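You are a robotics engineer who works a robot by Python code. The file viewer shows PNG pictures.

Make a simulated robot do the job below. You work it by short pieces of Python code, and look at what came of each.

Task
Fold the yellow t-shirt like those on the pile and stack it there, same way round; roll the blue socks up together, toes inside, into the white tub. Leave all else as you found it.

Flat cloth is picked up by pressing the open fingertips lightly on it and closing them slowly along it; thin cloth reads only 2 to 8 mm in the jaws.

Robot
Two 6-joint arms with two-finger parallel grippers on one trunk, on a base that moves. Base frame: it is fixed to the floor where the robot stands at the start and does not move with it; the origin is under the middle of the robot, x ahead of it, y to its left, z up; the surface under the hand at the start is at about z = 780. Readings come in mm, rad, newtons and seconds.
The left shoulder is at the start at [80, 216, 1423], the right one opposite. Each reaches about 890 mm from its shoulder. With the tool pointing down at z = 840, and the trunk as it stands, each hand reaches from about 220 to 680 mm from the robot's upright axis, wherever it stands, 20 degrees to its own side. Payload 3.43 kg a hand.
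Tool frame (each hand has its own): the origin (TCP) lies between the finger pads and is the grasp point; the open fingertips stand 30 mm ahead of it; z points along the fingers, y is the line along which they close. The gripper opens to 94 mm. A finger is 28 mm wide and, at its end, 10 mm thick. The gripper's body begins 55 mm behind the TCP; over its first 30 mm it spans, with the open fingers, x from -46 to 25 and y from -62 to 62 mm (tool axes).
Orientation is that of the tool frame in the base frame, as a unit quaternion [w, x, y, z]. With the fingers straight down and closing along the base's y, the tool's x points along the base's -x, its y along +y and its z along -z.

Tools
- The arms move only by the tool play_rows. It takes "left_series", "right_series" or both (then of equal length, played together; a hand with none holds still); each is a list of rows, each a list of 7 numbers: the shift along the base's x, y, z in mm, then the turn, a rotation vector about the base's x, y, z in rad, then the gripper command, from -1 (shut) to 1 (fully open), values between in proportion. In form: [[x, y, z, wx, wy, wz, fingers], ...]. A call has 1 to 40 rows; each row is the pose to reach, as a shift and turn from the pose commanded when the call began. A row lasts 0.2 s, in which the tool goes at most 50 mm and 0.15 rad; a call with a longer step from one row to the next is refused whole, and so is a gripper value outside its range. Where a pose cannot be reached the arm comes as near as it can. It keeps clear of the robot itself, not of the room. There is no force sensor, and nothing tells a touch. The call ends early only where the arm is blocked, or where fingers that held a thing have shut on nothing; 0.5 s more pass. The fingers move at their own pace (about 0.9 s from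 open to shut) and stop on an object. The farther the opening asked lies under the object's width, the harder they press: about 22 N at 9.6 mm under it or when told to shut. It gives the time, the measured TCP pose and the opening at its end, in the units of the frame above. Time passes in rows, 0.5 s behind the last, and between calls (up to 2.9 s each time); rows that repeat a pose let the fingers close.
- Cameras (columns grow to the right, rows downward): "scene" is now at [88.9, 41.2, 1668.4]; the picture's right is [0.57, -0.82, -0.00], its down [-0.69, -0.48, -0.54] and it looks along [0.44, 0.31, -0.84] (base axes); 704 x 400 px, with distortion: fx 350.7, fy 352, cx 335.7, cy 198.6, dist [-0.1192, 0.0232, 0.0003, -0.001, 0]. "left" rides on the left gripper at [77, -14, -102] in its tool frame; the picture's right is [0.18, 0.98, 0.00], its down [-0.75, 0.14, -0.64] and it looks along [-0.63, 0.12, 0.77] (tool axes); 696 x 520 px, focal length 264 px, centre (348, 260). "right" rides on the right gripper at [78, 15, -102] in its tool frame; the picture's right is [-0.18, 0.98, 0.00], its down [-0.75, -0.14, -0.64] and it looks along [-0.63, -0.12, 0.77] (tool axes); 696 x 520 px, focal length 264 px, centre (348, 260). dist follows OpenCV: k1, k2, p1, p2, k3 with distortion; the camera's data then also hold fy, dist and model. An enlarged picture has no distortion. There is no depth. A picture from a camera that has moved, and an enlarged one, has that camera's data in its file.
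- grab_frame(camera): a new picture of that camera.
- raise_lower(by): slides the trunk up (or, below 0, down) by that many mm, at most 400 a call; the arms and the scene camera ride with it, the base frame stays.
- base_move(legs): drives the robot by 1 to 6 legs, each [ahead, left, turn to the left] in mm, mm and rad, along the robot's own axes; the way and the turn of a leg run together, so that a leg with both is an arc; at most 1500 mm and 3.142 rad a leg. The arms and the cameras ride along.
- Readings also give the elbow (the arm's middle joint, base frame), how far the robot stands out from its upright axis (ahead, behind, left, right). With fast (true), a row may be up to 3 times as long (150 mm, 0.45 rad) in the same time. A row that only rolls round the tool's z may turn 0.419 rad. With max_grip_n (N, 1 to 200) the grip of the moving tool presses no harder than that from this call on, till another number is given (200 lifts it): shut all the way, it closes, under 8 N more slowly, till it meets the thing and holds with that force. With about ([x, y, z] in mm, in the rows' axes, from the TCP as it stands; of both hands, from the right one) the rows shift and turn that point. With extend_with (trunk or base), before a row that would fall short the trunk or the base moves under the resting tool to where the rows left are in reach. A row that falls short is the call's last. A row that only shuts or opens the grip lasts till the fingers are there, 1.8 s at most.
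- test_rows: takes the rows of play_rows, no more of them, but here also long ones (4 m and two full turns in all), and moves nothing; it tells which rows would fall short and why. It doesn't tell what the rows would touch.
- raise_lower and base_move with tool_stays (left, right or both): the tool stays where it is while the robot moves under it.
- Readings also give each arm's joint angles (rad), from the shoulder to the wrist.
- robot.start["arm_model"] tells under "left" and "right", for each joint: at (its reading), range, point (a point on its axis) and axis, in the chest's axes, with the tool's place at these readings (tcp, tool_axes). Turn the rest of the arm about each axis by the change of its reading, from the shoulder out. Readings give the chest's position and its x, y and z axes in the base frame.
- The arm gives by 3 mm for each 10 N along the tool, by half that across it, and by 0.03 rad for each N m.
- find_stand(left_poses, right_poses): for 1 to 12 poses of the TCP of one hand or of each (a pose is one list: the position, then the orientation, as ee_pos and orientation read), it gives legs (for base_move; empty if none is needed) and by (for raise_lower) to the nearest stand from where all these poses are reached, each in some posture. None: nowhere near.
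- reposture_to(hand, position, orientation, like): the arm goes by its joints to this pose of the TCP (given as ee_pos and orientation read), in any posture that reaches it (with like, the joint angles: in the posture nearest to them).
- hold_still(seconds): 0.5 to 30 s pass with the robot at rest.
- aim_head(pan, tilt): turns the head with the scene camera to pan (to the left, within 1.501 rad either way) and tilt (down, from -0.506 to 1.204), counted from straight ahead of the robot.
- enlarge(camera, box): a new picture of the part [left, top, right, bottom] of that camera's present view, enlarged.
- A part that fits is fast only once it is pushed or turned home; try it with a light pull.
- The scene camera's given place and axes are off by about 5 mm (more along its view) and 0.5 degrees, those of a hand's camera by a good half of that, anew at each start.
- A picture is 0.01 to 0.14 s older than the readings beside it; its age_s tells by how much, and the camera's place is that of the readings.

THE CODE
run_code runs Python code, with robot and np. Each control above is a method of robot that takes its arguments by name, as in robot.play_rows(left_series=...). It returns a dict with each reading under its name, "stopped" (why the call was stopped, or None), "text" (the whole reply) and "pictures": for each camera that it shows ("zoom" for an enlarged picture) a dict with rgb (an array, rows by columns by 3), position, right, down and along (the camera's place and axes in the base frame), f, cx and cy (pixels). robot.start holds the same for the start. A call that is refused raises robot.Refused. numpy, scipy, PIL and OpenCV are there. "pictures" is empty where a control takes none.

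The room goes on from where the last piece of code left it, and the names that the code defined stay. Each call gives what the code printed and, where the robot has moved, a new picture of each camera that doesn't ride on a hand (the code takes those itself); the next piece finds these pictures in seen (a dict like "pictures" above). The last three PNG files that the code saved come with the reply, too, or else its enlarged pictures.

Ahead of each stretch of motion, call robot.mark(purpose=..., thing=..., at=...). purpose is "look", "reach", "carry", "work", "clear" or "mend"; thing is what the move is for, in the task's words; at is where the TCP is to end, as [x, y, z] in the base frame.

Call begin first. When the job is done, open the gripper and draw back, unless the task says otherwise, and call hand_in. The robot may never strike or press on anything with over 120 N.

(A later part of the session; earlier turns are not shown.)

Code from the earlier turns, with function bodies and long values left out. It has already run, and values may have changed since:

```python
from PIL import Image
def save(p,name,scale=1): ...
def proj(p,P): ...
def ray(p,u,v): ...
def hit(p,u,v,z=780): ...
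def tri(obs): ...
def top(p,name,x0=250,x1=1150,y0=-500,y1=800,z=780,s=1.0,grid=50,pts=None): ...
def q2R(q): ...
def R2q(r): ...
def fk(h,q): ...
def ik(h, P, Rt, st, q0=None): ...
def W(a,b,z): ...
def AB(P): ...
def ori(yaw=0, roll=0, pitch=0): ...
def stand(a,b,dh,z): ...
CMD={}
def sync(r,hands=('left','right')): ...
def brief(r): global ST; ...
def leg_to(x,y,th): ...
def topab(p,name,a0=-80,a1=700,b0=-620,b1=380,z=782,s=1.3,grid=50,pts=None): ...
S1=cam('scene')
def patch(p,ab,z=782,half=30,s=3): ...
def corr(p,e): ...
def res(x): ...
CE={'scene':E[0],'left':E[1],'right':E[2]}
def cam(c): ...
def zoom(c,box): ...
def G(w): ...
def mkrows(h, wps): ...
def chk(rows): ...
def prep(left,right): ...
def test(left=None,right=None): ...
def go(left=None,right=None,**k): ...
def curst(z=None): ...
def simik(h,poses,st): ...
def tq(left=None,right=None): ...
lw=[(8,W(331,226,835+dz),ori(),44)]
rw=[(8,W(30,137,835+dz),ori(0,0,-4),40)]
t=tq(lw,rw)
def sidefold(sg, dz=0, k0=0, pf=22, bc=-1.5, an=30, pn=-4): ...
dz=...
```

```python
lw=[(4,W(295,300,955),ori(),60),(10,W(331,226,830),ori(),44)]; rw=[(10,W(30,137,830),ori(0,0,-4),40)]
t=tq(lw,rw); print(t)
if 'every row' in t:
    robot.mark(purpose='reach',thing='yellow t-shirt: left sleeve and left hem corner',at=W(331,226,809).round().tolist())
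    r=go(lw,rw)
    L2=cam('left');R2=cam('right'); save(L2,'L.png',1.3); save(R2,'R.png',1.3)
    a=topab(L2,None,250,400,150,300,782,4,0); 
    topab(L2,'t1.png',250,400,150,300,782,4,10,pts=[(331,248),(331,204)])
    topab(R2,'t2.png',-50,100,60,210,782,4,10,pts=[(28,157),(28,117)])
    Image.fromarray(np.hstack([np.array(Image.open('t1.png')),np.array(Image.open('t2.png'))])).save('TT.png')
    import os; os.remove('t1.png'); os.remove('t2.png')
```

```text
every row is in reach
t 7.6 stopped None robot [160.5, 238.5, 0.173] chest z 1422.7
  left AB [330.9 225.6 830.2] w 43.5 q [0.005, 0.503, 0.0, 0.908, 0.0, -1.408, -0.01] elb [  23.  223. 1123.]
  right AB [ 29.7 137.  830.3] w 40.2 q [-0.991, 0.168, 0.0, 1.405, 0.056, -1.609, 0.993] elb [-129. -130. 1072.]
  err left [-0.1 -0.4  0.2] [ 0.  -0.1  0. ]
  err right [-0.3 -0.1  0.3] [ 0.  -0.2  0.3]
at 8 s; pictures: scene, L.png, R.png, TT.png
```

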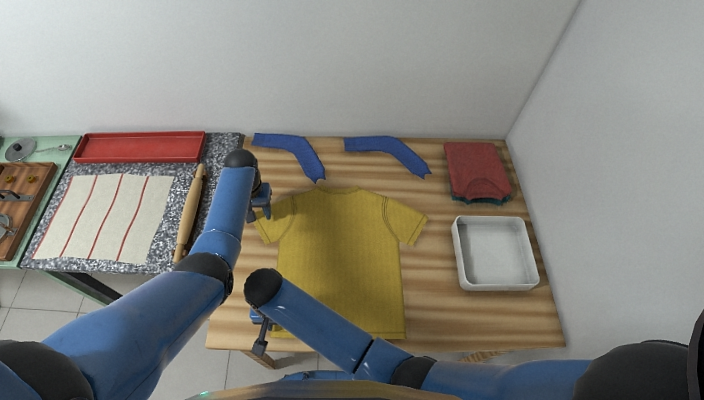

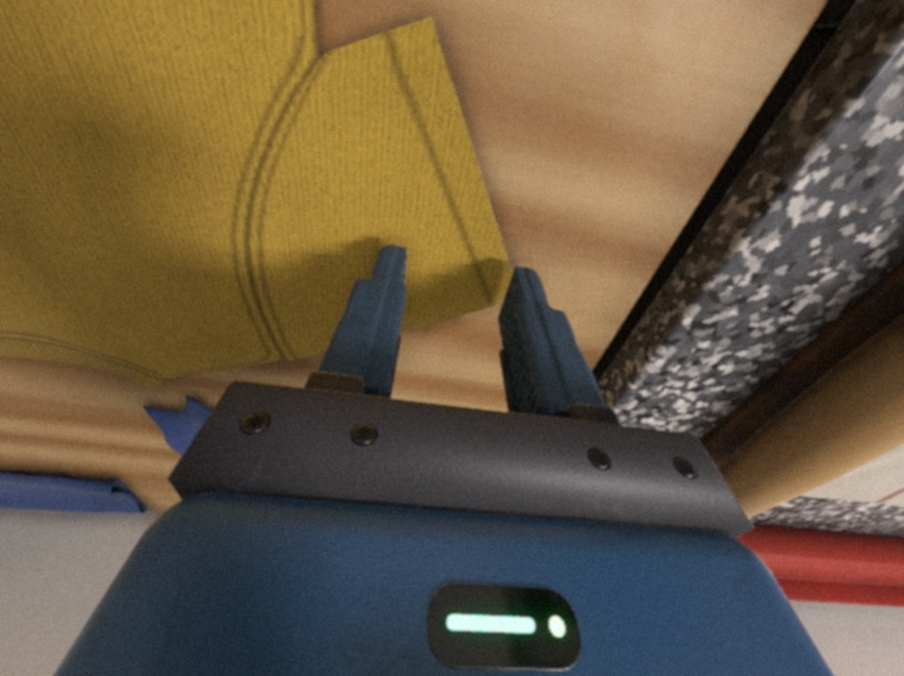

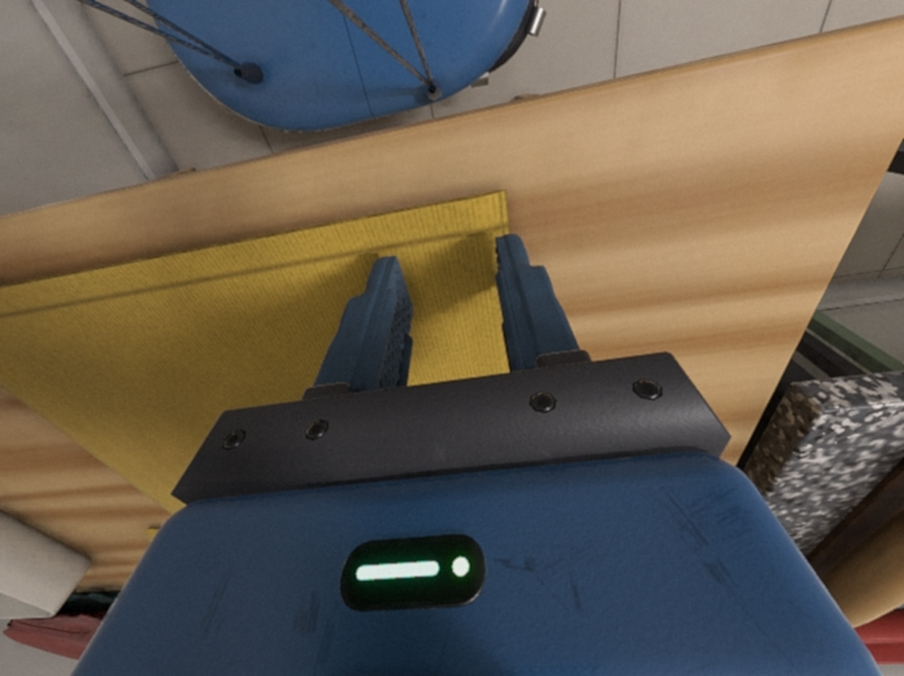

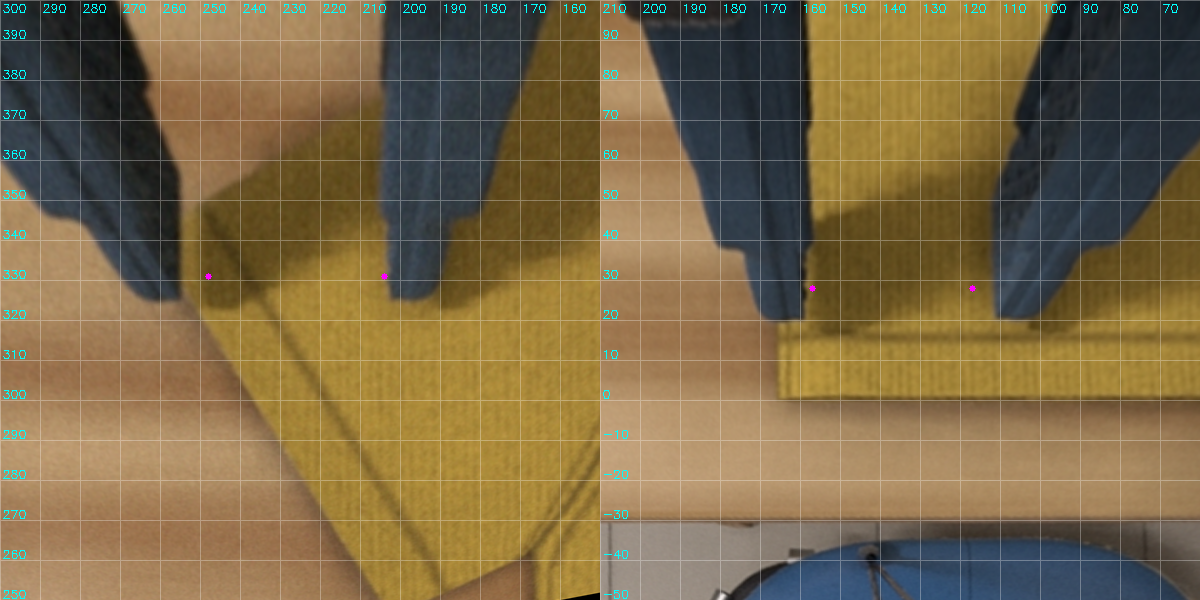

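```python
r=go([(3,W(332,225,809),ori(),44)],[(3,W(29,137,809.5),ori(0,0,-4),40)])
L2=cam('left');R2=cam('right')
def two(name='H.png',box=(230,120,470,340),sc=1):
    a=zoom('left',box); b=zoom('right',box)
    Image.fromarray(np.hstack([a['rgb'],b['rgb']]).astype(np.uint8)).save(name); return a,b
_=two()
```

```text
t 8.4 stopped None robot [160.5, 238.5, 0.173] chest z 1423.0
  left AB [331.8 224.6 812.6] w 43.5 q [0.003, 0.538, 0.0, 0.784, 0.0, -1.319, -0.009] elb [  33.  222. 1131.]
  right AB [ 28.7 137.1 812.8] w 40.2 q [-0.995, 0.176, 0.0, 1.335, 0.052, -1.548, 0.993] elb [-127. -127. 1073.]
  err left [-0.1 -0.4  3.6] [ 0.1 -0.2  0. ]
  err right [-0.3  0.1  3.3] [ 0.  -0.4  0.3]
at 9 s; pictures: scene, H.png
```

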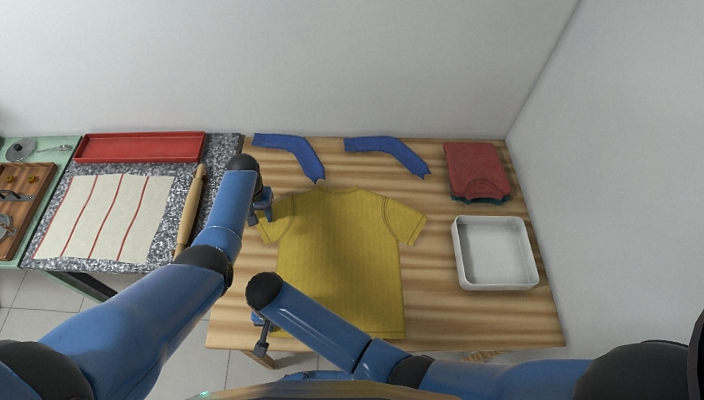

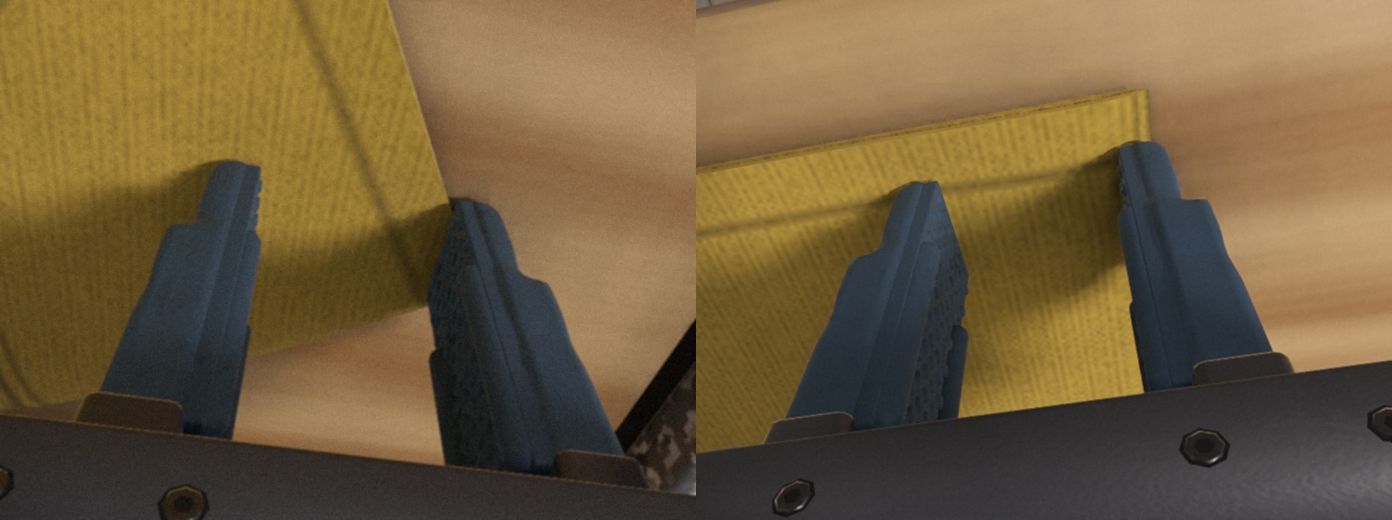

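```python
def linrows(h,wps):
    p0,r0,g0=CMD[h]; t=[0]+[w[0] for w in wps]; g=[g0]
    for w in wps: g.append(g[-1] if w[3] is None else G(w[3]))
    Y=np.array([np.r_[np.zeros(6),g0]]+[np.r_[np.array(w[1])-p0,(w[2]*r0.inv()).as_rotvec(),gg] for w,gg in zip(wps,g[1:])])
    return np.array([[np.interp(k,t,Y[:,j]) for j in range(7)] for k in range(1,t[-1]+1)])
robot.mark(purpose='work',thing='yellow t-shirt: pinch the left side',at=W(332,204,811).round().tolist())
r=go(linrows('left',[(1,W(332,222,810.7),ori(),37),(6,W(332,204,810.7),ori(),0),(7,W(332,204,810.7),ori(),0)]),
     linrows('right',[(1,W(29,134,811),ori(0,0,-4),33),(6,W(29,118,811),ori(0,0,-4),0),(7,W(29,118,811),ori(0,0,-4),0)]))
_=two(box=(190,90,510,340))
```

```text
t 10.0 stopped None robot [160.5, 238.5, 0.175] chest z 1422.7
  left AB [332.2 204.3 812.8] w 4.9 q [-0.038, 0.536, 0.0, 0.791, -0.003, -1.323, 0.033] elb [  32.  213. 1130.]
  right AB [ 29.7 119.6 813.1] w 4.1 q [-0.965, 0.129, 0.0, 1.398, 0.059, -1.562, 0.967] elb [-134. -142. 1068.]
  err left [0.2 0.3 2.1] [ 0.2 -0.2  0. ]
  err right [0.4 1.7 2.1] [ 0.3 -0.1  0.1]
at 10 s; pictures: scene, H.png
```

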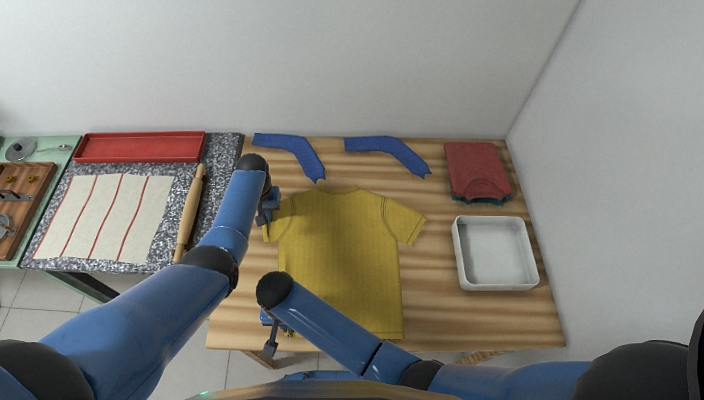

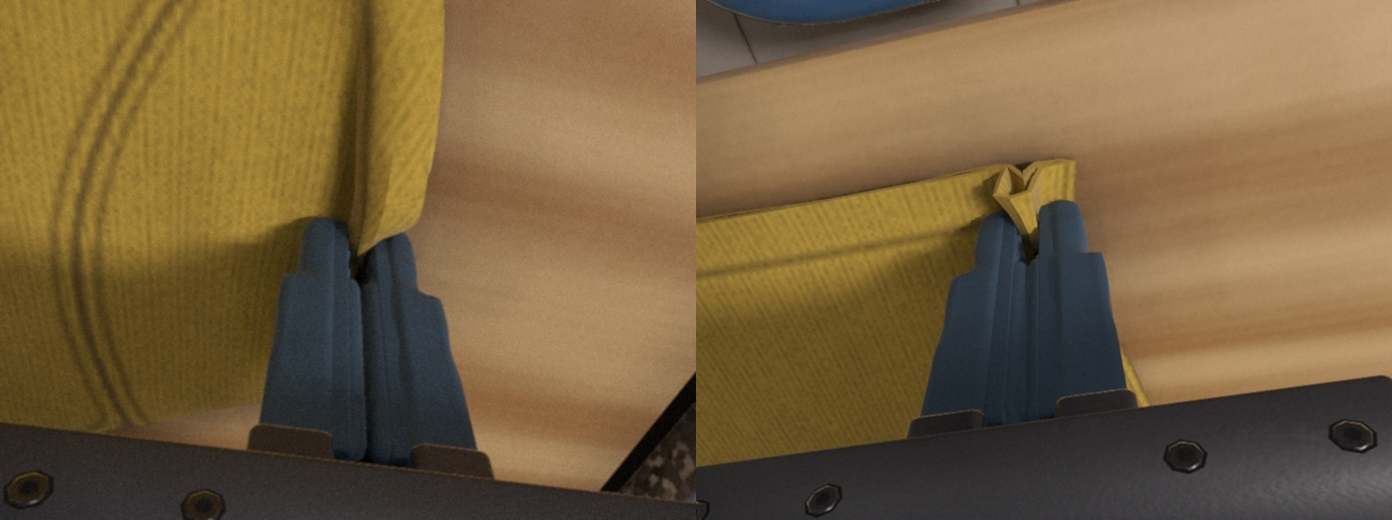

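```python
def scenetop(name='T.png',a0=-50,a1=520,b0=-300,b1=300,z=783,s=1.8,grid=25,pts=None):
    p=robot.grab_frame(camera='scene')['pictures']['scene']; p=corr(p,CE['scene'])
    uv=proj(p,np.array([W(a,b,z) for a in (a0,a1) for b in (b0,b1)]))
    box=[max(0,uv[:,0].min()-3),max(0,uv[:,1].min()-3),min(704,uv[:,0].max()+3),min(400,uv[:,1].max()+3)]
    Z=zoom('scene',box); topab(Z,name,a0,a1,b0,b1,z,s,grid,pts); return Z
Z=scenetop()
far,near=sidefold(1,3)
test(far,near)
```

```text
{'left': (np.float64(30.2), np.float64(0.056)), 'right': (np.float64(10.0), np.float64(0.05))}
every row is in reach
at 10 s; pictures: scene, T.png
```

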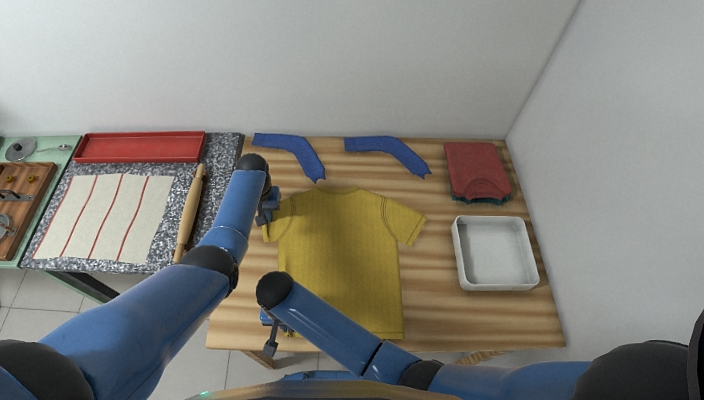

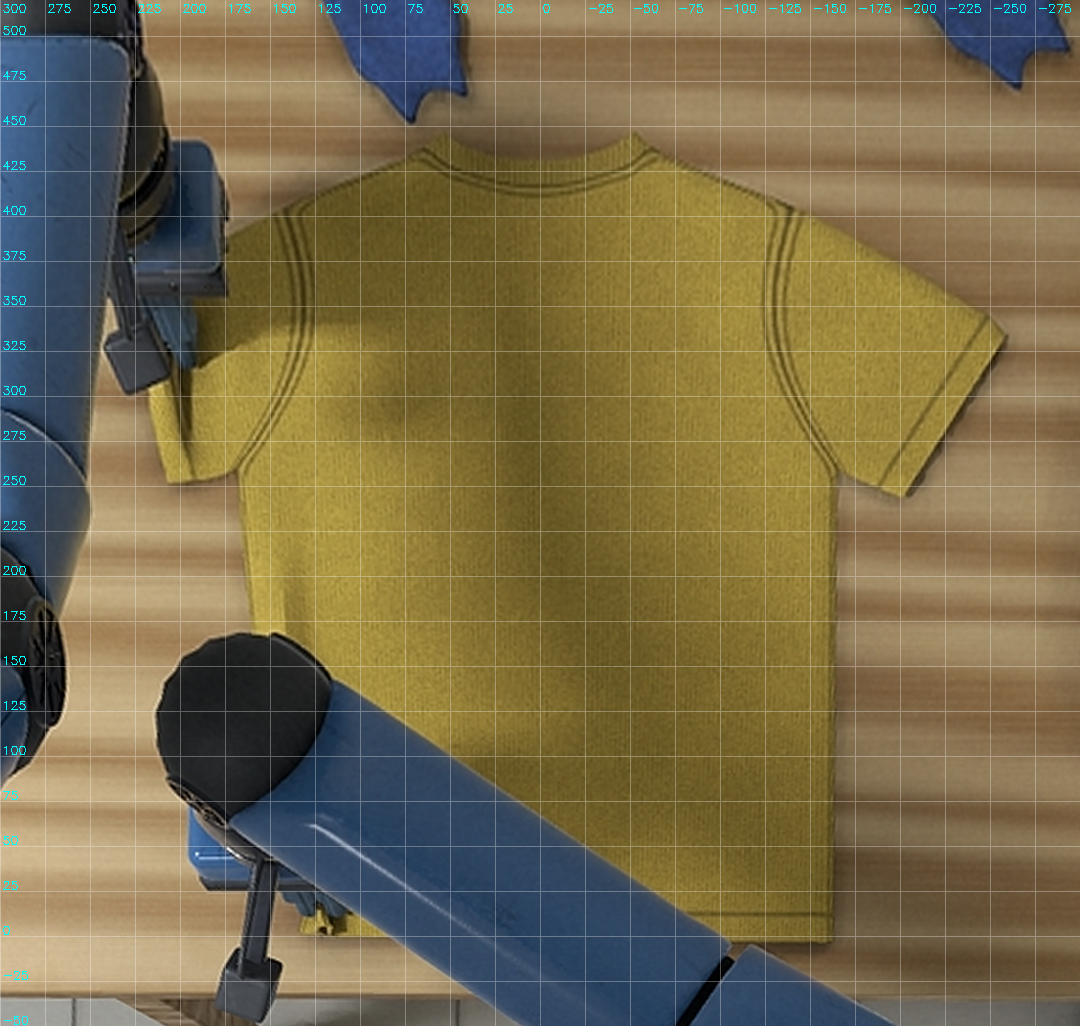

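```python
def tip(k,a,b,z,o,w=None): return (k,W(a,b,z)-30*o.apply([0,0,1]),o,w)
def sidefold(sg,bc,af=332,an=27.5,pn=-4,pf=20,bf=-22,bn=61):
    B=lambda b: bc+sg*b
    far=[tip(2,af,B(196),815,ori(0,0,1)),tip(5,af,B(155),868,ori(0,sg*3,6)),tip(8,af,B(85),890,ori(0,sg*8,12)),
         tip(11,af,B(14),858,ori(0,sg*13,pf-3)),tip(15,af,B(bf),797,ori(0,sg*16,pf))]
    near=[tip(2,an,B(115),792,ori(0,sg*4,pn)),tip(5,an,B(103),808,ori(0,sg*12,pn/2)),tip(8,an,B(85),815,ori(0,sg*20,0)),
         tip(11,an,B(68),809,ori(0,sg*27,0)),tip(15,an,B(bn),795,ori(0,sg*32,0))]
    return far,near
far,near=sidefold(1,2)
t=tq(far,near); print(t)
if 'every row' in t:
    robot.mark(purpose='work',thing='yellow t-shirt: fold the left side in',at=far[-1][1].round().tolist())
    r=go(far,near)
    L2=cam('left');R2=cam('right'); save(L2,'L.png',1.3); save(R2,'R.png',1.3); Z=scenetop()
```

```text
every row is in reach
t 13.5 stopped None robot [160.5, 238.5, 0.173] chest z 1422.7
  left AB [322.  -28.8 824. ] w 4.9 q [-0.614, 0.66, 0.0, 0.539, -0.476, -1.124, 0.852] elb [  23.   77. 1159.]
  right AB [ 27.6  46.5 820.4] w 4.1 q [-0.614, -0.257, 0.0, 1.726, 0.489, -1.168, 0.49] elb [-227. -244. 1063.]
  err left [-0.  -0.5 -0.1] [-0.1 -0.   0. ]
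  err right [ 0.2 -0.5 -0. ] [ 0.2 -0.2  0.3]
at 14 s; pictures: scene, L.png, R.png, T.png
```

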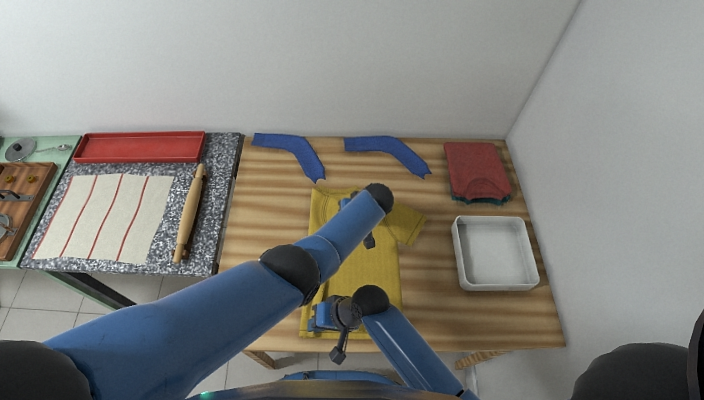

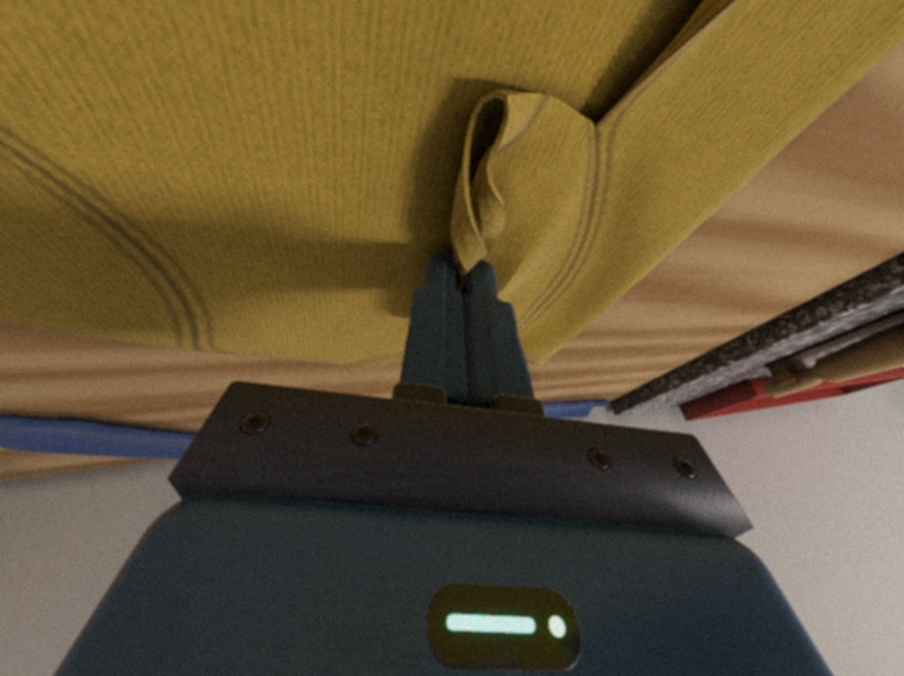

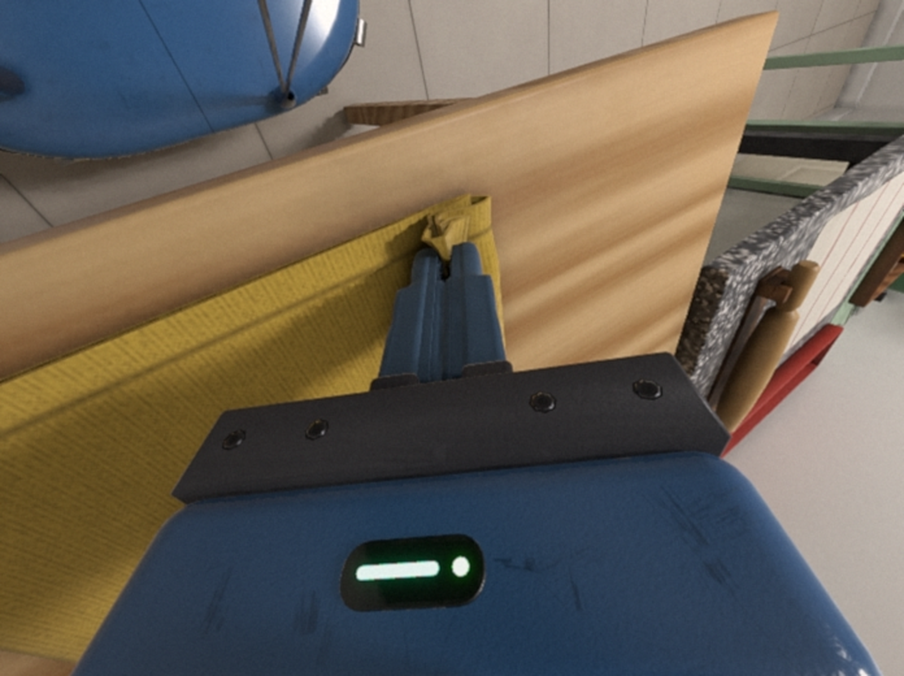

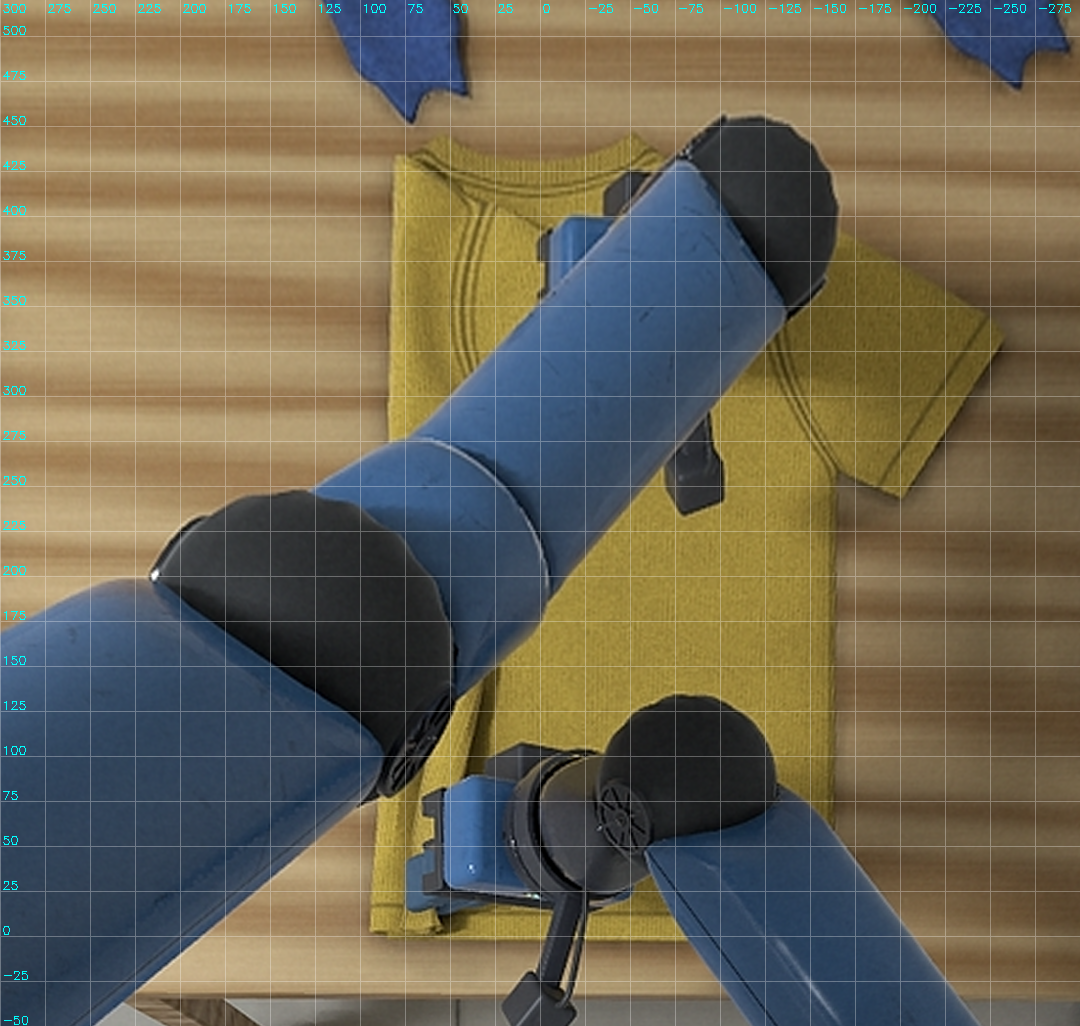

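```python
far=[tip(2,332,-10,797,ori(0,16,20)),tip(5,332,-30,803,ori(0,10,20),44)]
near=[tip(2,27.5,55,795,ori(0,32,0)),tip(5,27.5,36,803,ori(0,16,0),40)]
t=tq(far,near); print(t)
if 'every row' in t:
    robot.mark(purpose='clear',thing='yellow t-shirt: left flap',at=far[-1][1].round().tolist())
    r=go(far,near)
    _=two(box=(190,40,510,340)); Z=scenetop()
```

```text
every row is in reach
t 15.0 stopped None robot [160.5, 238.5, 0.173] chest z 1422.7
  left AB [321.6 -35.3 831.5] w 44.3 q [-0.593, 0.571, 0.0, 0.745, -0.37, -1.147, 0.742] elb [   5.   94. 1138.]
  right AB [ 27.3  27.5 831.6] w 40.0 q [-0.712, -0.218, 0.0, 1.805, 0.211, -1.398, 0.7] elb [-213. -239. 1061.]
  err left [-0.3 -0.2  0.7] [-0.1  0.  -0.2]
  err right [-0.2 -0.2 -0.2] [ 0.2 -0.3  0.1]
at 15 s; pictures: scene, H.png, T.png
```

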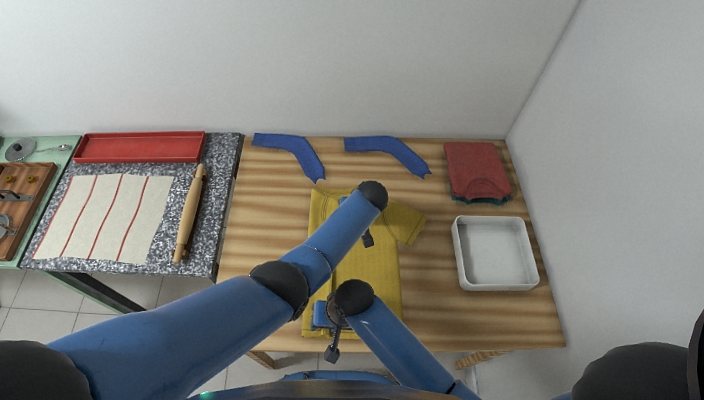

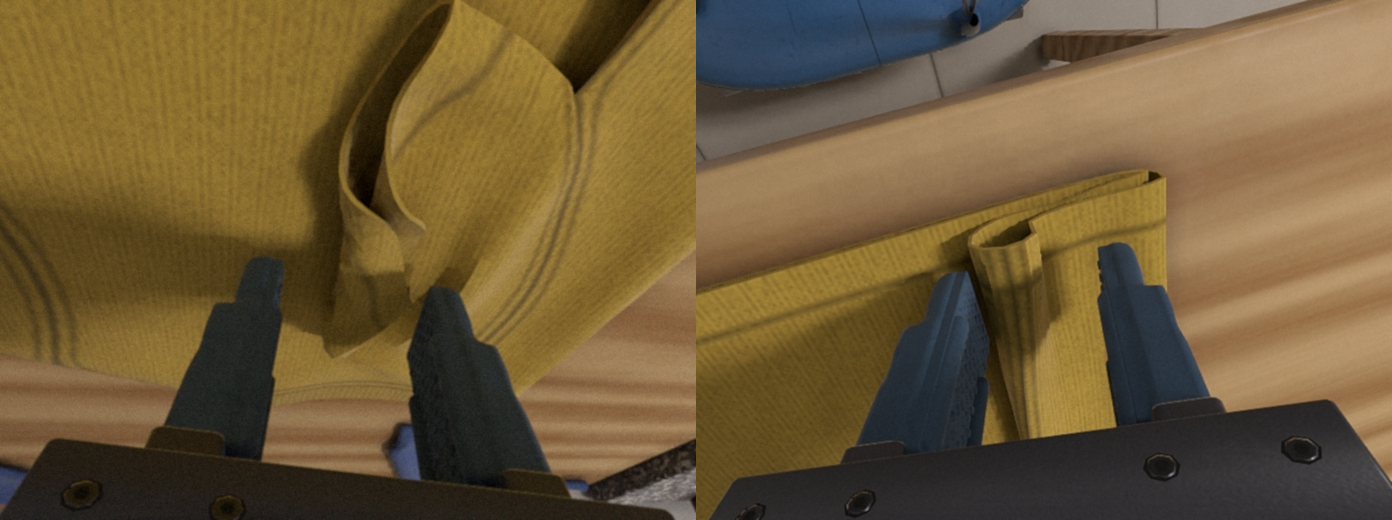

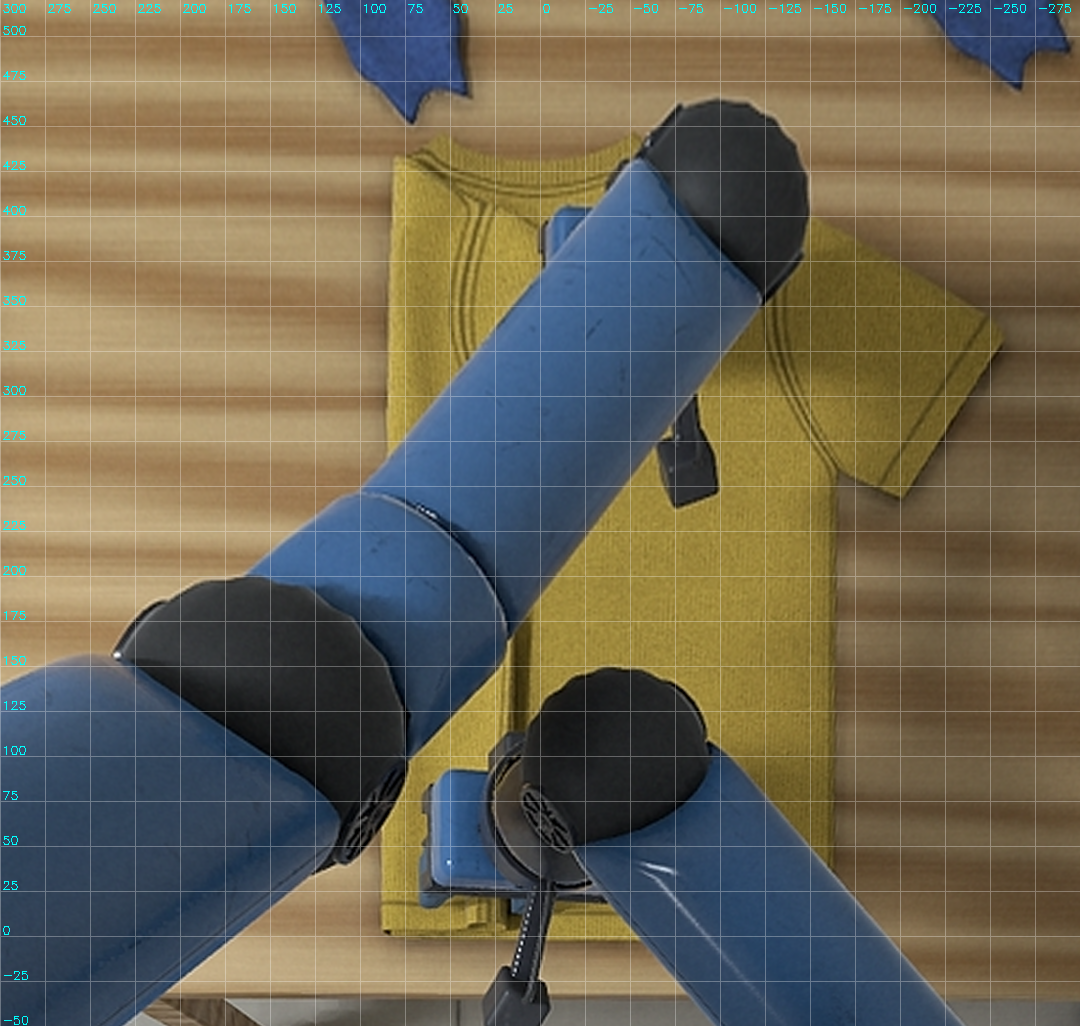

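```python
far=[tip(2,336,-36,797,ori(0,0,22)),tip(7,336,-100,796,ori(0,0,25))]
near=[tip(2,24,28,793,ori(0,0,0)),tip(7,24,-22,791.5,ori(0,0,0))]
t=tq(far,near); print(t)
if 'every row' in t:
    robot.mark(purpose='work',thing='yellow t-shirt: smooth the left flap',at=far[-1][1].round().tolist())
    r=go(far,near)
    _=two(box=(190,40,600,340)); Z=scenetop()
```

```text
left hand would fall short: row 3 (row 3: the arm would meet the other arm; short by 3.0 mm and 0.017 rad; another posture of the arm reaches the last pose; with extend_w
at 15 s; pictures: scene
```

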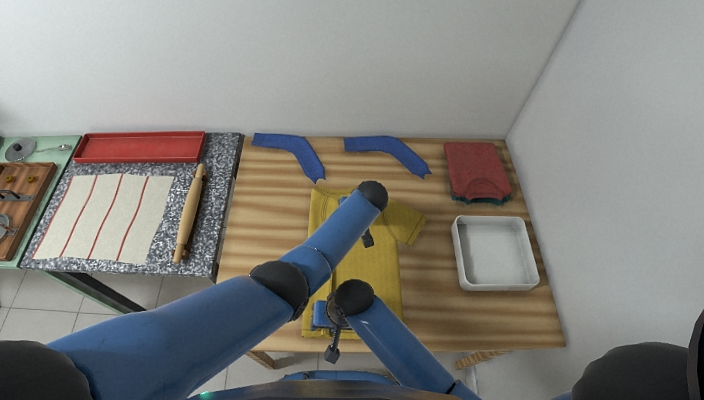

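```python
far=[tip(3,336,-34,797,ori(0,2,20)),tip(8,336,-100,796,ori(0,2,24))]
near=[tip(2,24,26,792.5,ori(0,7,0)),tip(6,24,-24,790.5,ori(0,6,0))]
t=tq(far,near); print(t)
if 'every row' in t:
    robot.mark(purpose='work',thing='yellow t-shirt: smooth the left flap',at=far[-1][1].round().tolist())
    r=go(far,near)
    _=two(box=(190,40,600,340)); Z=scenetop()
```

```text
every row is in reach
t 17.4 stopped None robot [160.5, 238.5, 0.173] chest z 1422.7
  left AB [ 323.9 -101.5  823.4] w 44.3 q [-0.665, 0.682, 0.0, 0.503, -0.36, -0.902, 0.853] elb [  19.   62. 1165.]
  right AB [ 23.8 -27.2 820.4] w 40.0 q [-0.667, -0.257, 0.0, 1.822, 0.079, -1.501, 0.667] elb [-225. -246. 1063.]
  err left [ 0.2 -0.5  0. ] [0.  0.1 0.2]
  err right [-0.2 -0.   0.1] [-0.1 -0.2  0.2]
at 17 s; pictures: scene, H.png, T.png
```

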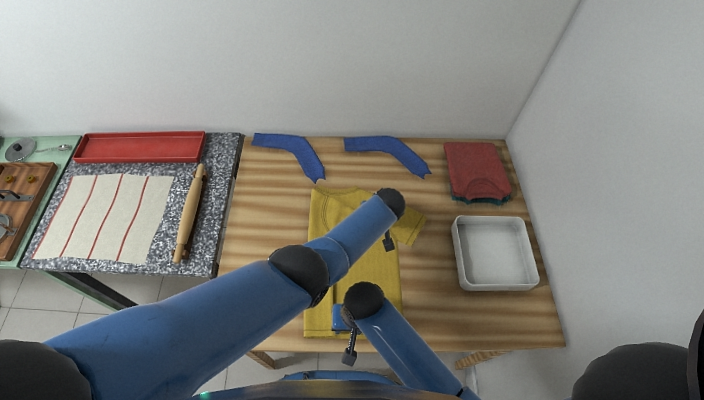

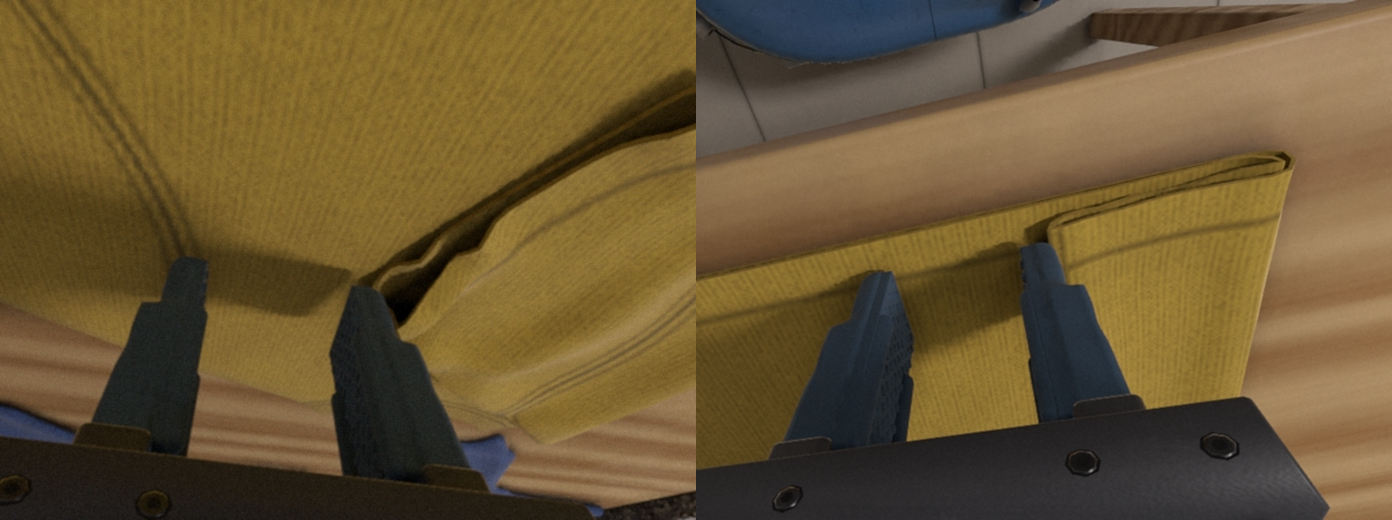

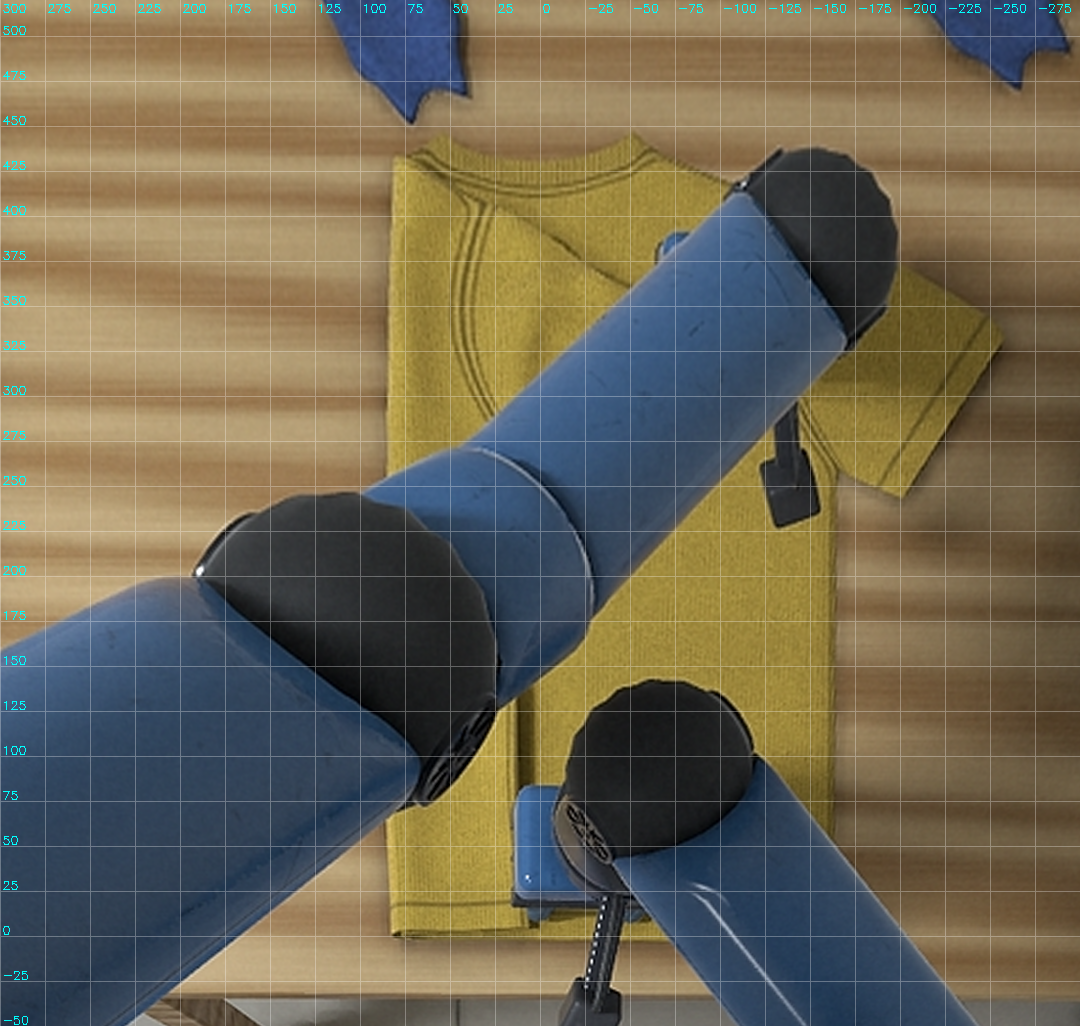

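```python
rw=[(2,W(28,-60,850),ori(0,5,0),None),(6,W(130,-200,870),ori(0,2,0),None),(11,W(310,-224,850),ori(),44),(14,W(328,-223,826),ori(),44),(17,W(328,-223,811),ori(),44)]
lw=[(2,W(310,-90,855),ori(0,2,21),None),(6,W(200,-45,872),ori(0,0,10),None),(11,W(60,-95,855),ori(0,0,-3),40),(14,W(32,-132,830),ori(0,0,-5),40),(17,W(31,-134,811.3),ori(0,0,-5),40)]
test(lw,rw)
```

```text
{'left': (np.float64(35.5), np.float64(0.054)), 'right': (np.float64(52.2), np.float64(0.014))}
every row is in reach
at 17 s; pictures: scene
```

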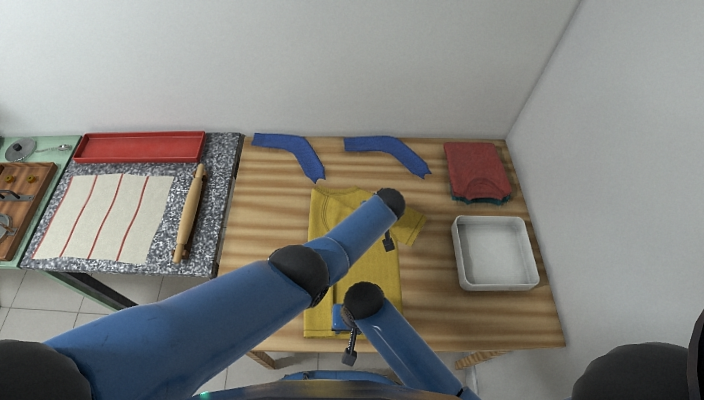

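```python
rw=[(2,W(28,-58,850),ori(0,5,0),None),(7,W(135,-200,870),ori(0,2,0),None),(12,W(308,-224,850),ori(),44),(15,W(329,-224,826),ori(),44),(18,W(329,-224,810.8),ori(),44)]
lw=[(2,W(312,-92,855),ori(0,2,21),None),(7,W(200,-45,872),ori(0,0,10),None),(12,W(60,-95,855),ori(0,0,-3),40),(15,W(32,-133,830),ori(0,0,-5),40),(18,W(31,-135,811.3),ori(0,0,-5),40)]
t=tq(lw,rw); print(t)
if 'every row' in t:
    robot.mark(purpose='reach',thing='yellow t-shirt: right sleeve and right hem corner',at=rw[-1][1].round().tolist())
    r=go(lw,rw)
    _=two(box=(190,60,510,340)); Z=scenetop()
```

```text
left hand would fall short: row 17, 18 (row 17: the arm would meet the robot's body; short by 4.0 mm and 0.0 rad; no clear posture reaches the last pose from here; it doe
at 17 s; pictures: scene
```

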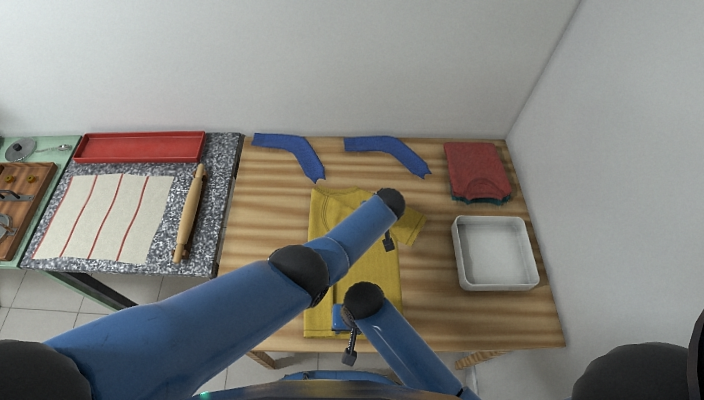

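```python
lw=[(2,W(312,-92,855),ori(0,2,21),None),(7,W(200,-45,872),ori(0,0,10),None),(12,W(60,-95,855),ori(0,0,-4),40),(15,W(33,-133,830),ori(0,0,-7),40),(18,W(32,-135,811.8),ori(0,0,-7),40)]
t=tq(lw,rw); print(t)
if 'every row' in t:
    robot.mark(purpose='reach',thing='yellow t-shirt: right sleeve and right hem corner',at=rw[-1][1].round().tolist())
    r=go(lw,rw)
    _=two(box=(190,60,510,340)); Z=scenetop()
```

```text
every row is in reach
t 21.8 stopped None robot [160.5, 238.5, 0.173] chest z 1422.7
  left AB [  32.  -135.7  813.7] w 40.5 q [-0.983, 0.223, 0.0, 1.274, 0.099, -1.566, 0.974] elb [-118.  124. 1078.]
  right AB [ 329.3 -224.5  812.9] w 42.9 q [0.033, 0.51, 0.0, 0.836, 0.002, -1.342, -0.033] elb [  28. -217. 1125.]
  err left [ 0.1 -0.7  1.9] [ 0.1 -0.1  0.2]
  err right [ 0.4 -0.4  2.1] [ 0.1 -0.2  0.3]
at 22 s; pictures: scene, H.png, T.png
```

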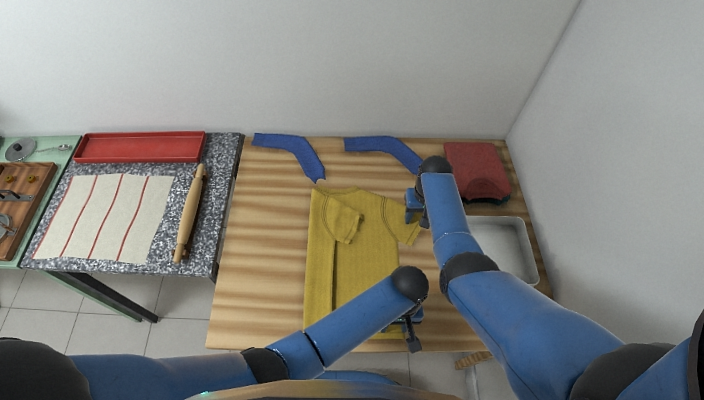

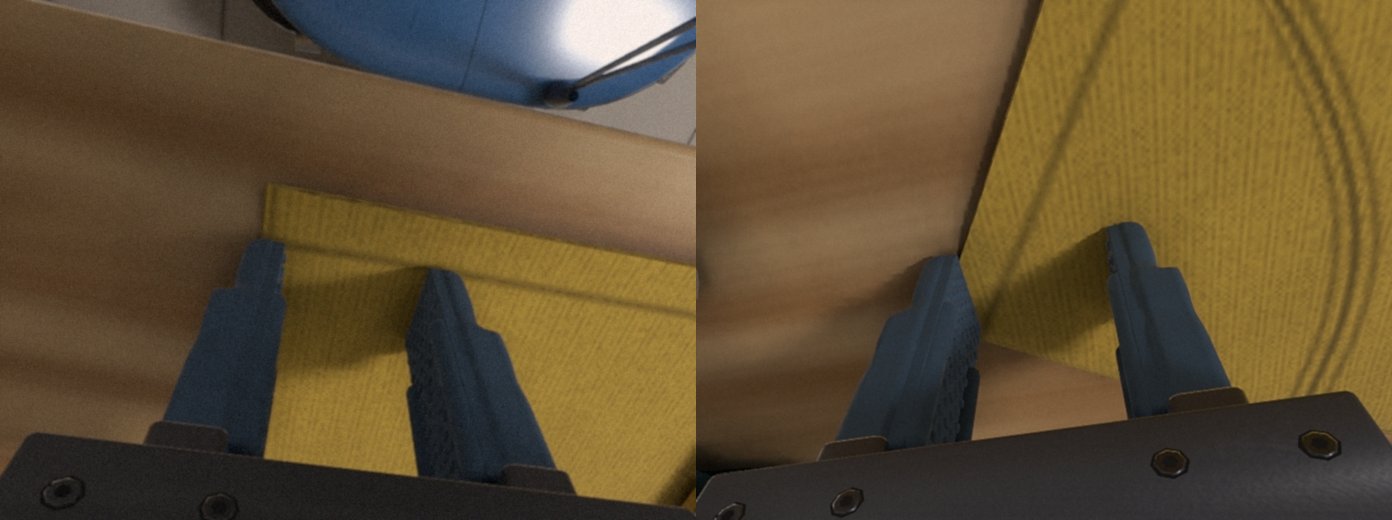

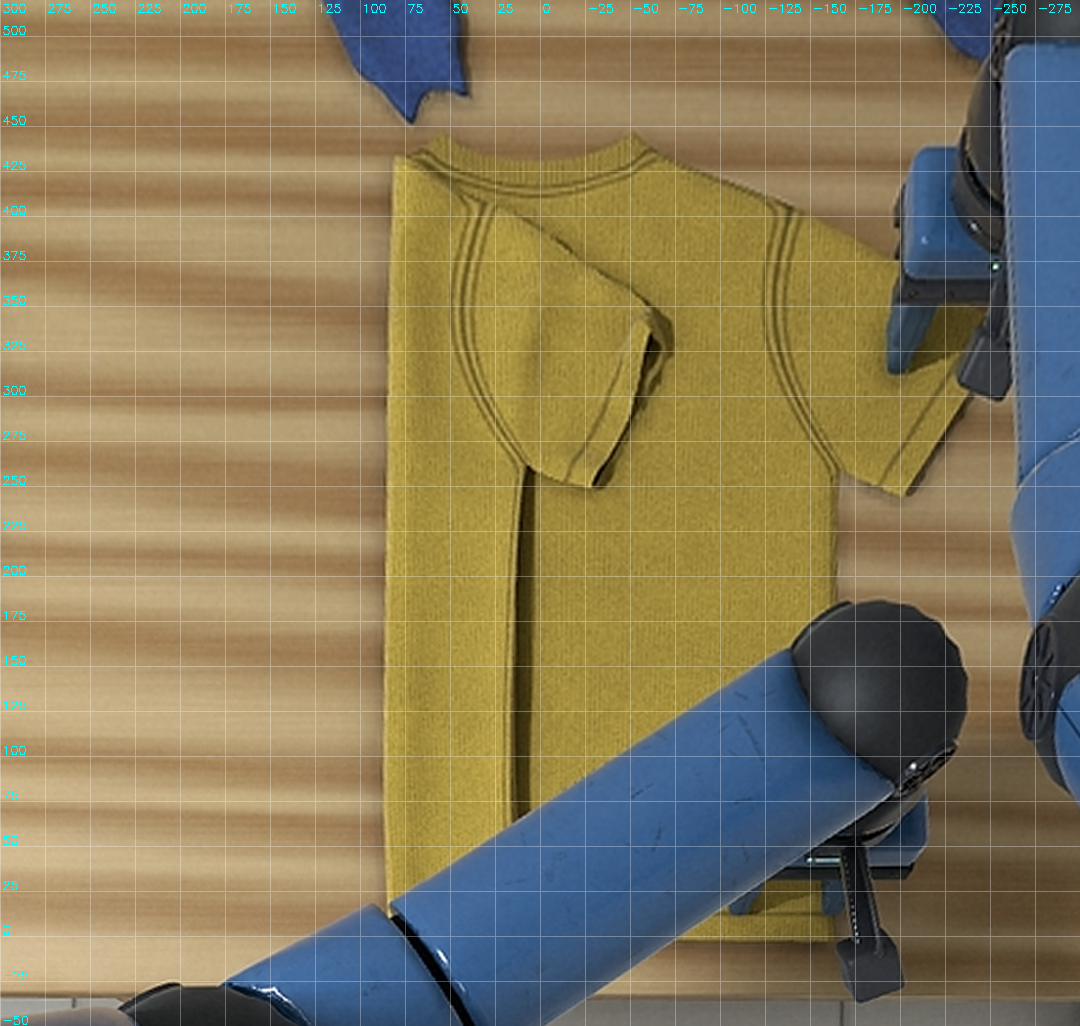

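```python
robot.mark(purpose='work',thing='yellow t-shirt: pinch the right side',at=W(329,-203,811).round().tolist())
r=go(linrows('left',[(1,W(32,-132,811.8),ori(0,0,-7),33),(6,W(32,-116,811.8),ori(0,0,-7),0),(7,W(32,-116,811.8),ori(0,0,-7),0)]),
     linrows('right',[(1,W(329,-221,810.8),ori(),37),(6,W(329,-203,810.8),ori(),0),(7,W(329,-203,810.8),ori(),0)]))
far,near=sidefold(-1,0,af=329,an=28,pn=-7,bf=-10,bn=62)
far[-1]=tip(15,329,10,804,ori(0,-16,20))
t=tq(near,far); print(t)
if 'every row' in t and r['left_width']>2 and r['right_width']>2:
    robot.mark(purpose='work',thing='yellow t-shirt: fold the right side in',at=far[-1][1].round().tolist())
    r=go(near,far)
_=two(box=(190,40,510,340)); Z=scenetop()
```

```text
t 23.7 stopped None robot [160.5, 238.5, 0.173] chest z 1422.7
  left AB [  31.7 -117.1  813.8] w 4.1 q [-0.958, 0.171, 0.0, 1.344, 0.096, -1.58, 0.951] elb [-127.  140. 1072.]
  right AB [ 329.1 -203.2  812.8] w 4.6 q [-0.009, 0.506, 0.0, 0.843, 0.0, -1.342, 0.014] elb [  26. -208. 1124.]
  err left [-0.1 -1.2  2. ] [-0.2 -0.5  0.1]
  err right [ 0.2 -0.2  2. ] [ 0.  -0.3  0.2]
every row is in reach
t 27.4 stopped None robot [160.5, 238.5, 0.173] chest z 1422.7
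  left AB [ 28.2 -45.6 820.8] w 4.1 q [-0.644, -0.237, 0.0, 1.712, 0.483, -1.162, 0.515] elb [-223.  249. 1062.]
  right AB [318.8  18.2 830.8] w 4.3 q [-0.578, 0.552, 0.0, 0.761, -0.454, -1.216, 0.77] elb [   4.  -89. 1134.]
  err left [0.1 0.5 0.4] [-0.2 -0.1  0.1]
  err right [-0.3 -0.1 -0.3] [-0.2  0.2  0.1]
at 28 s; pictures: scene, H.png, T.png
```

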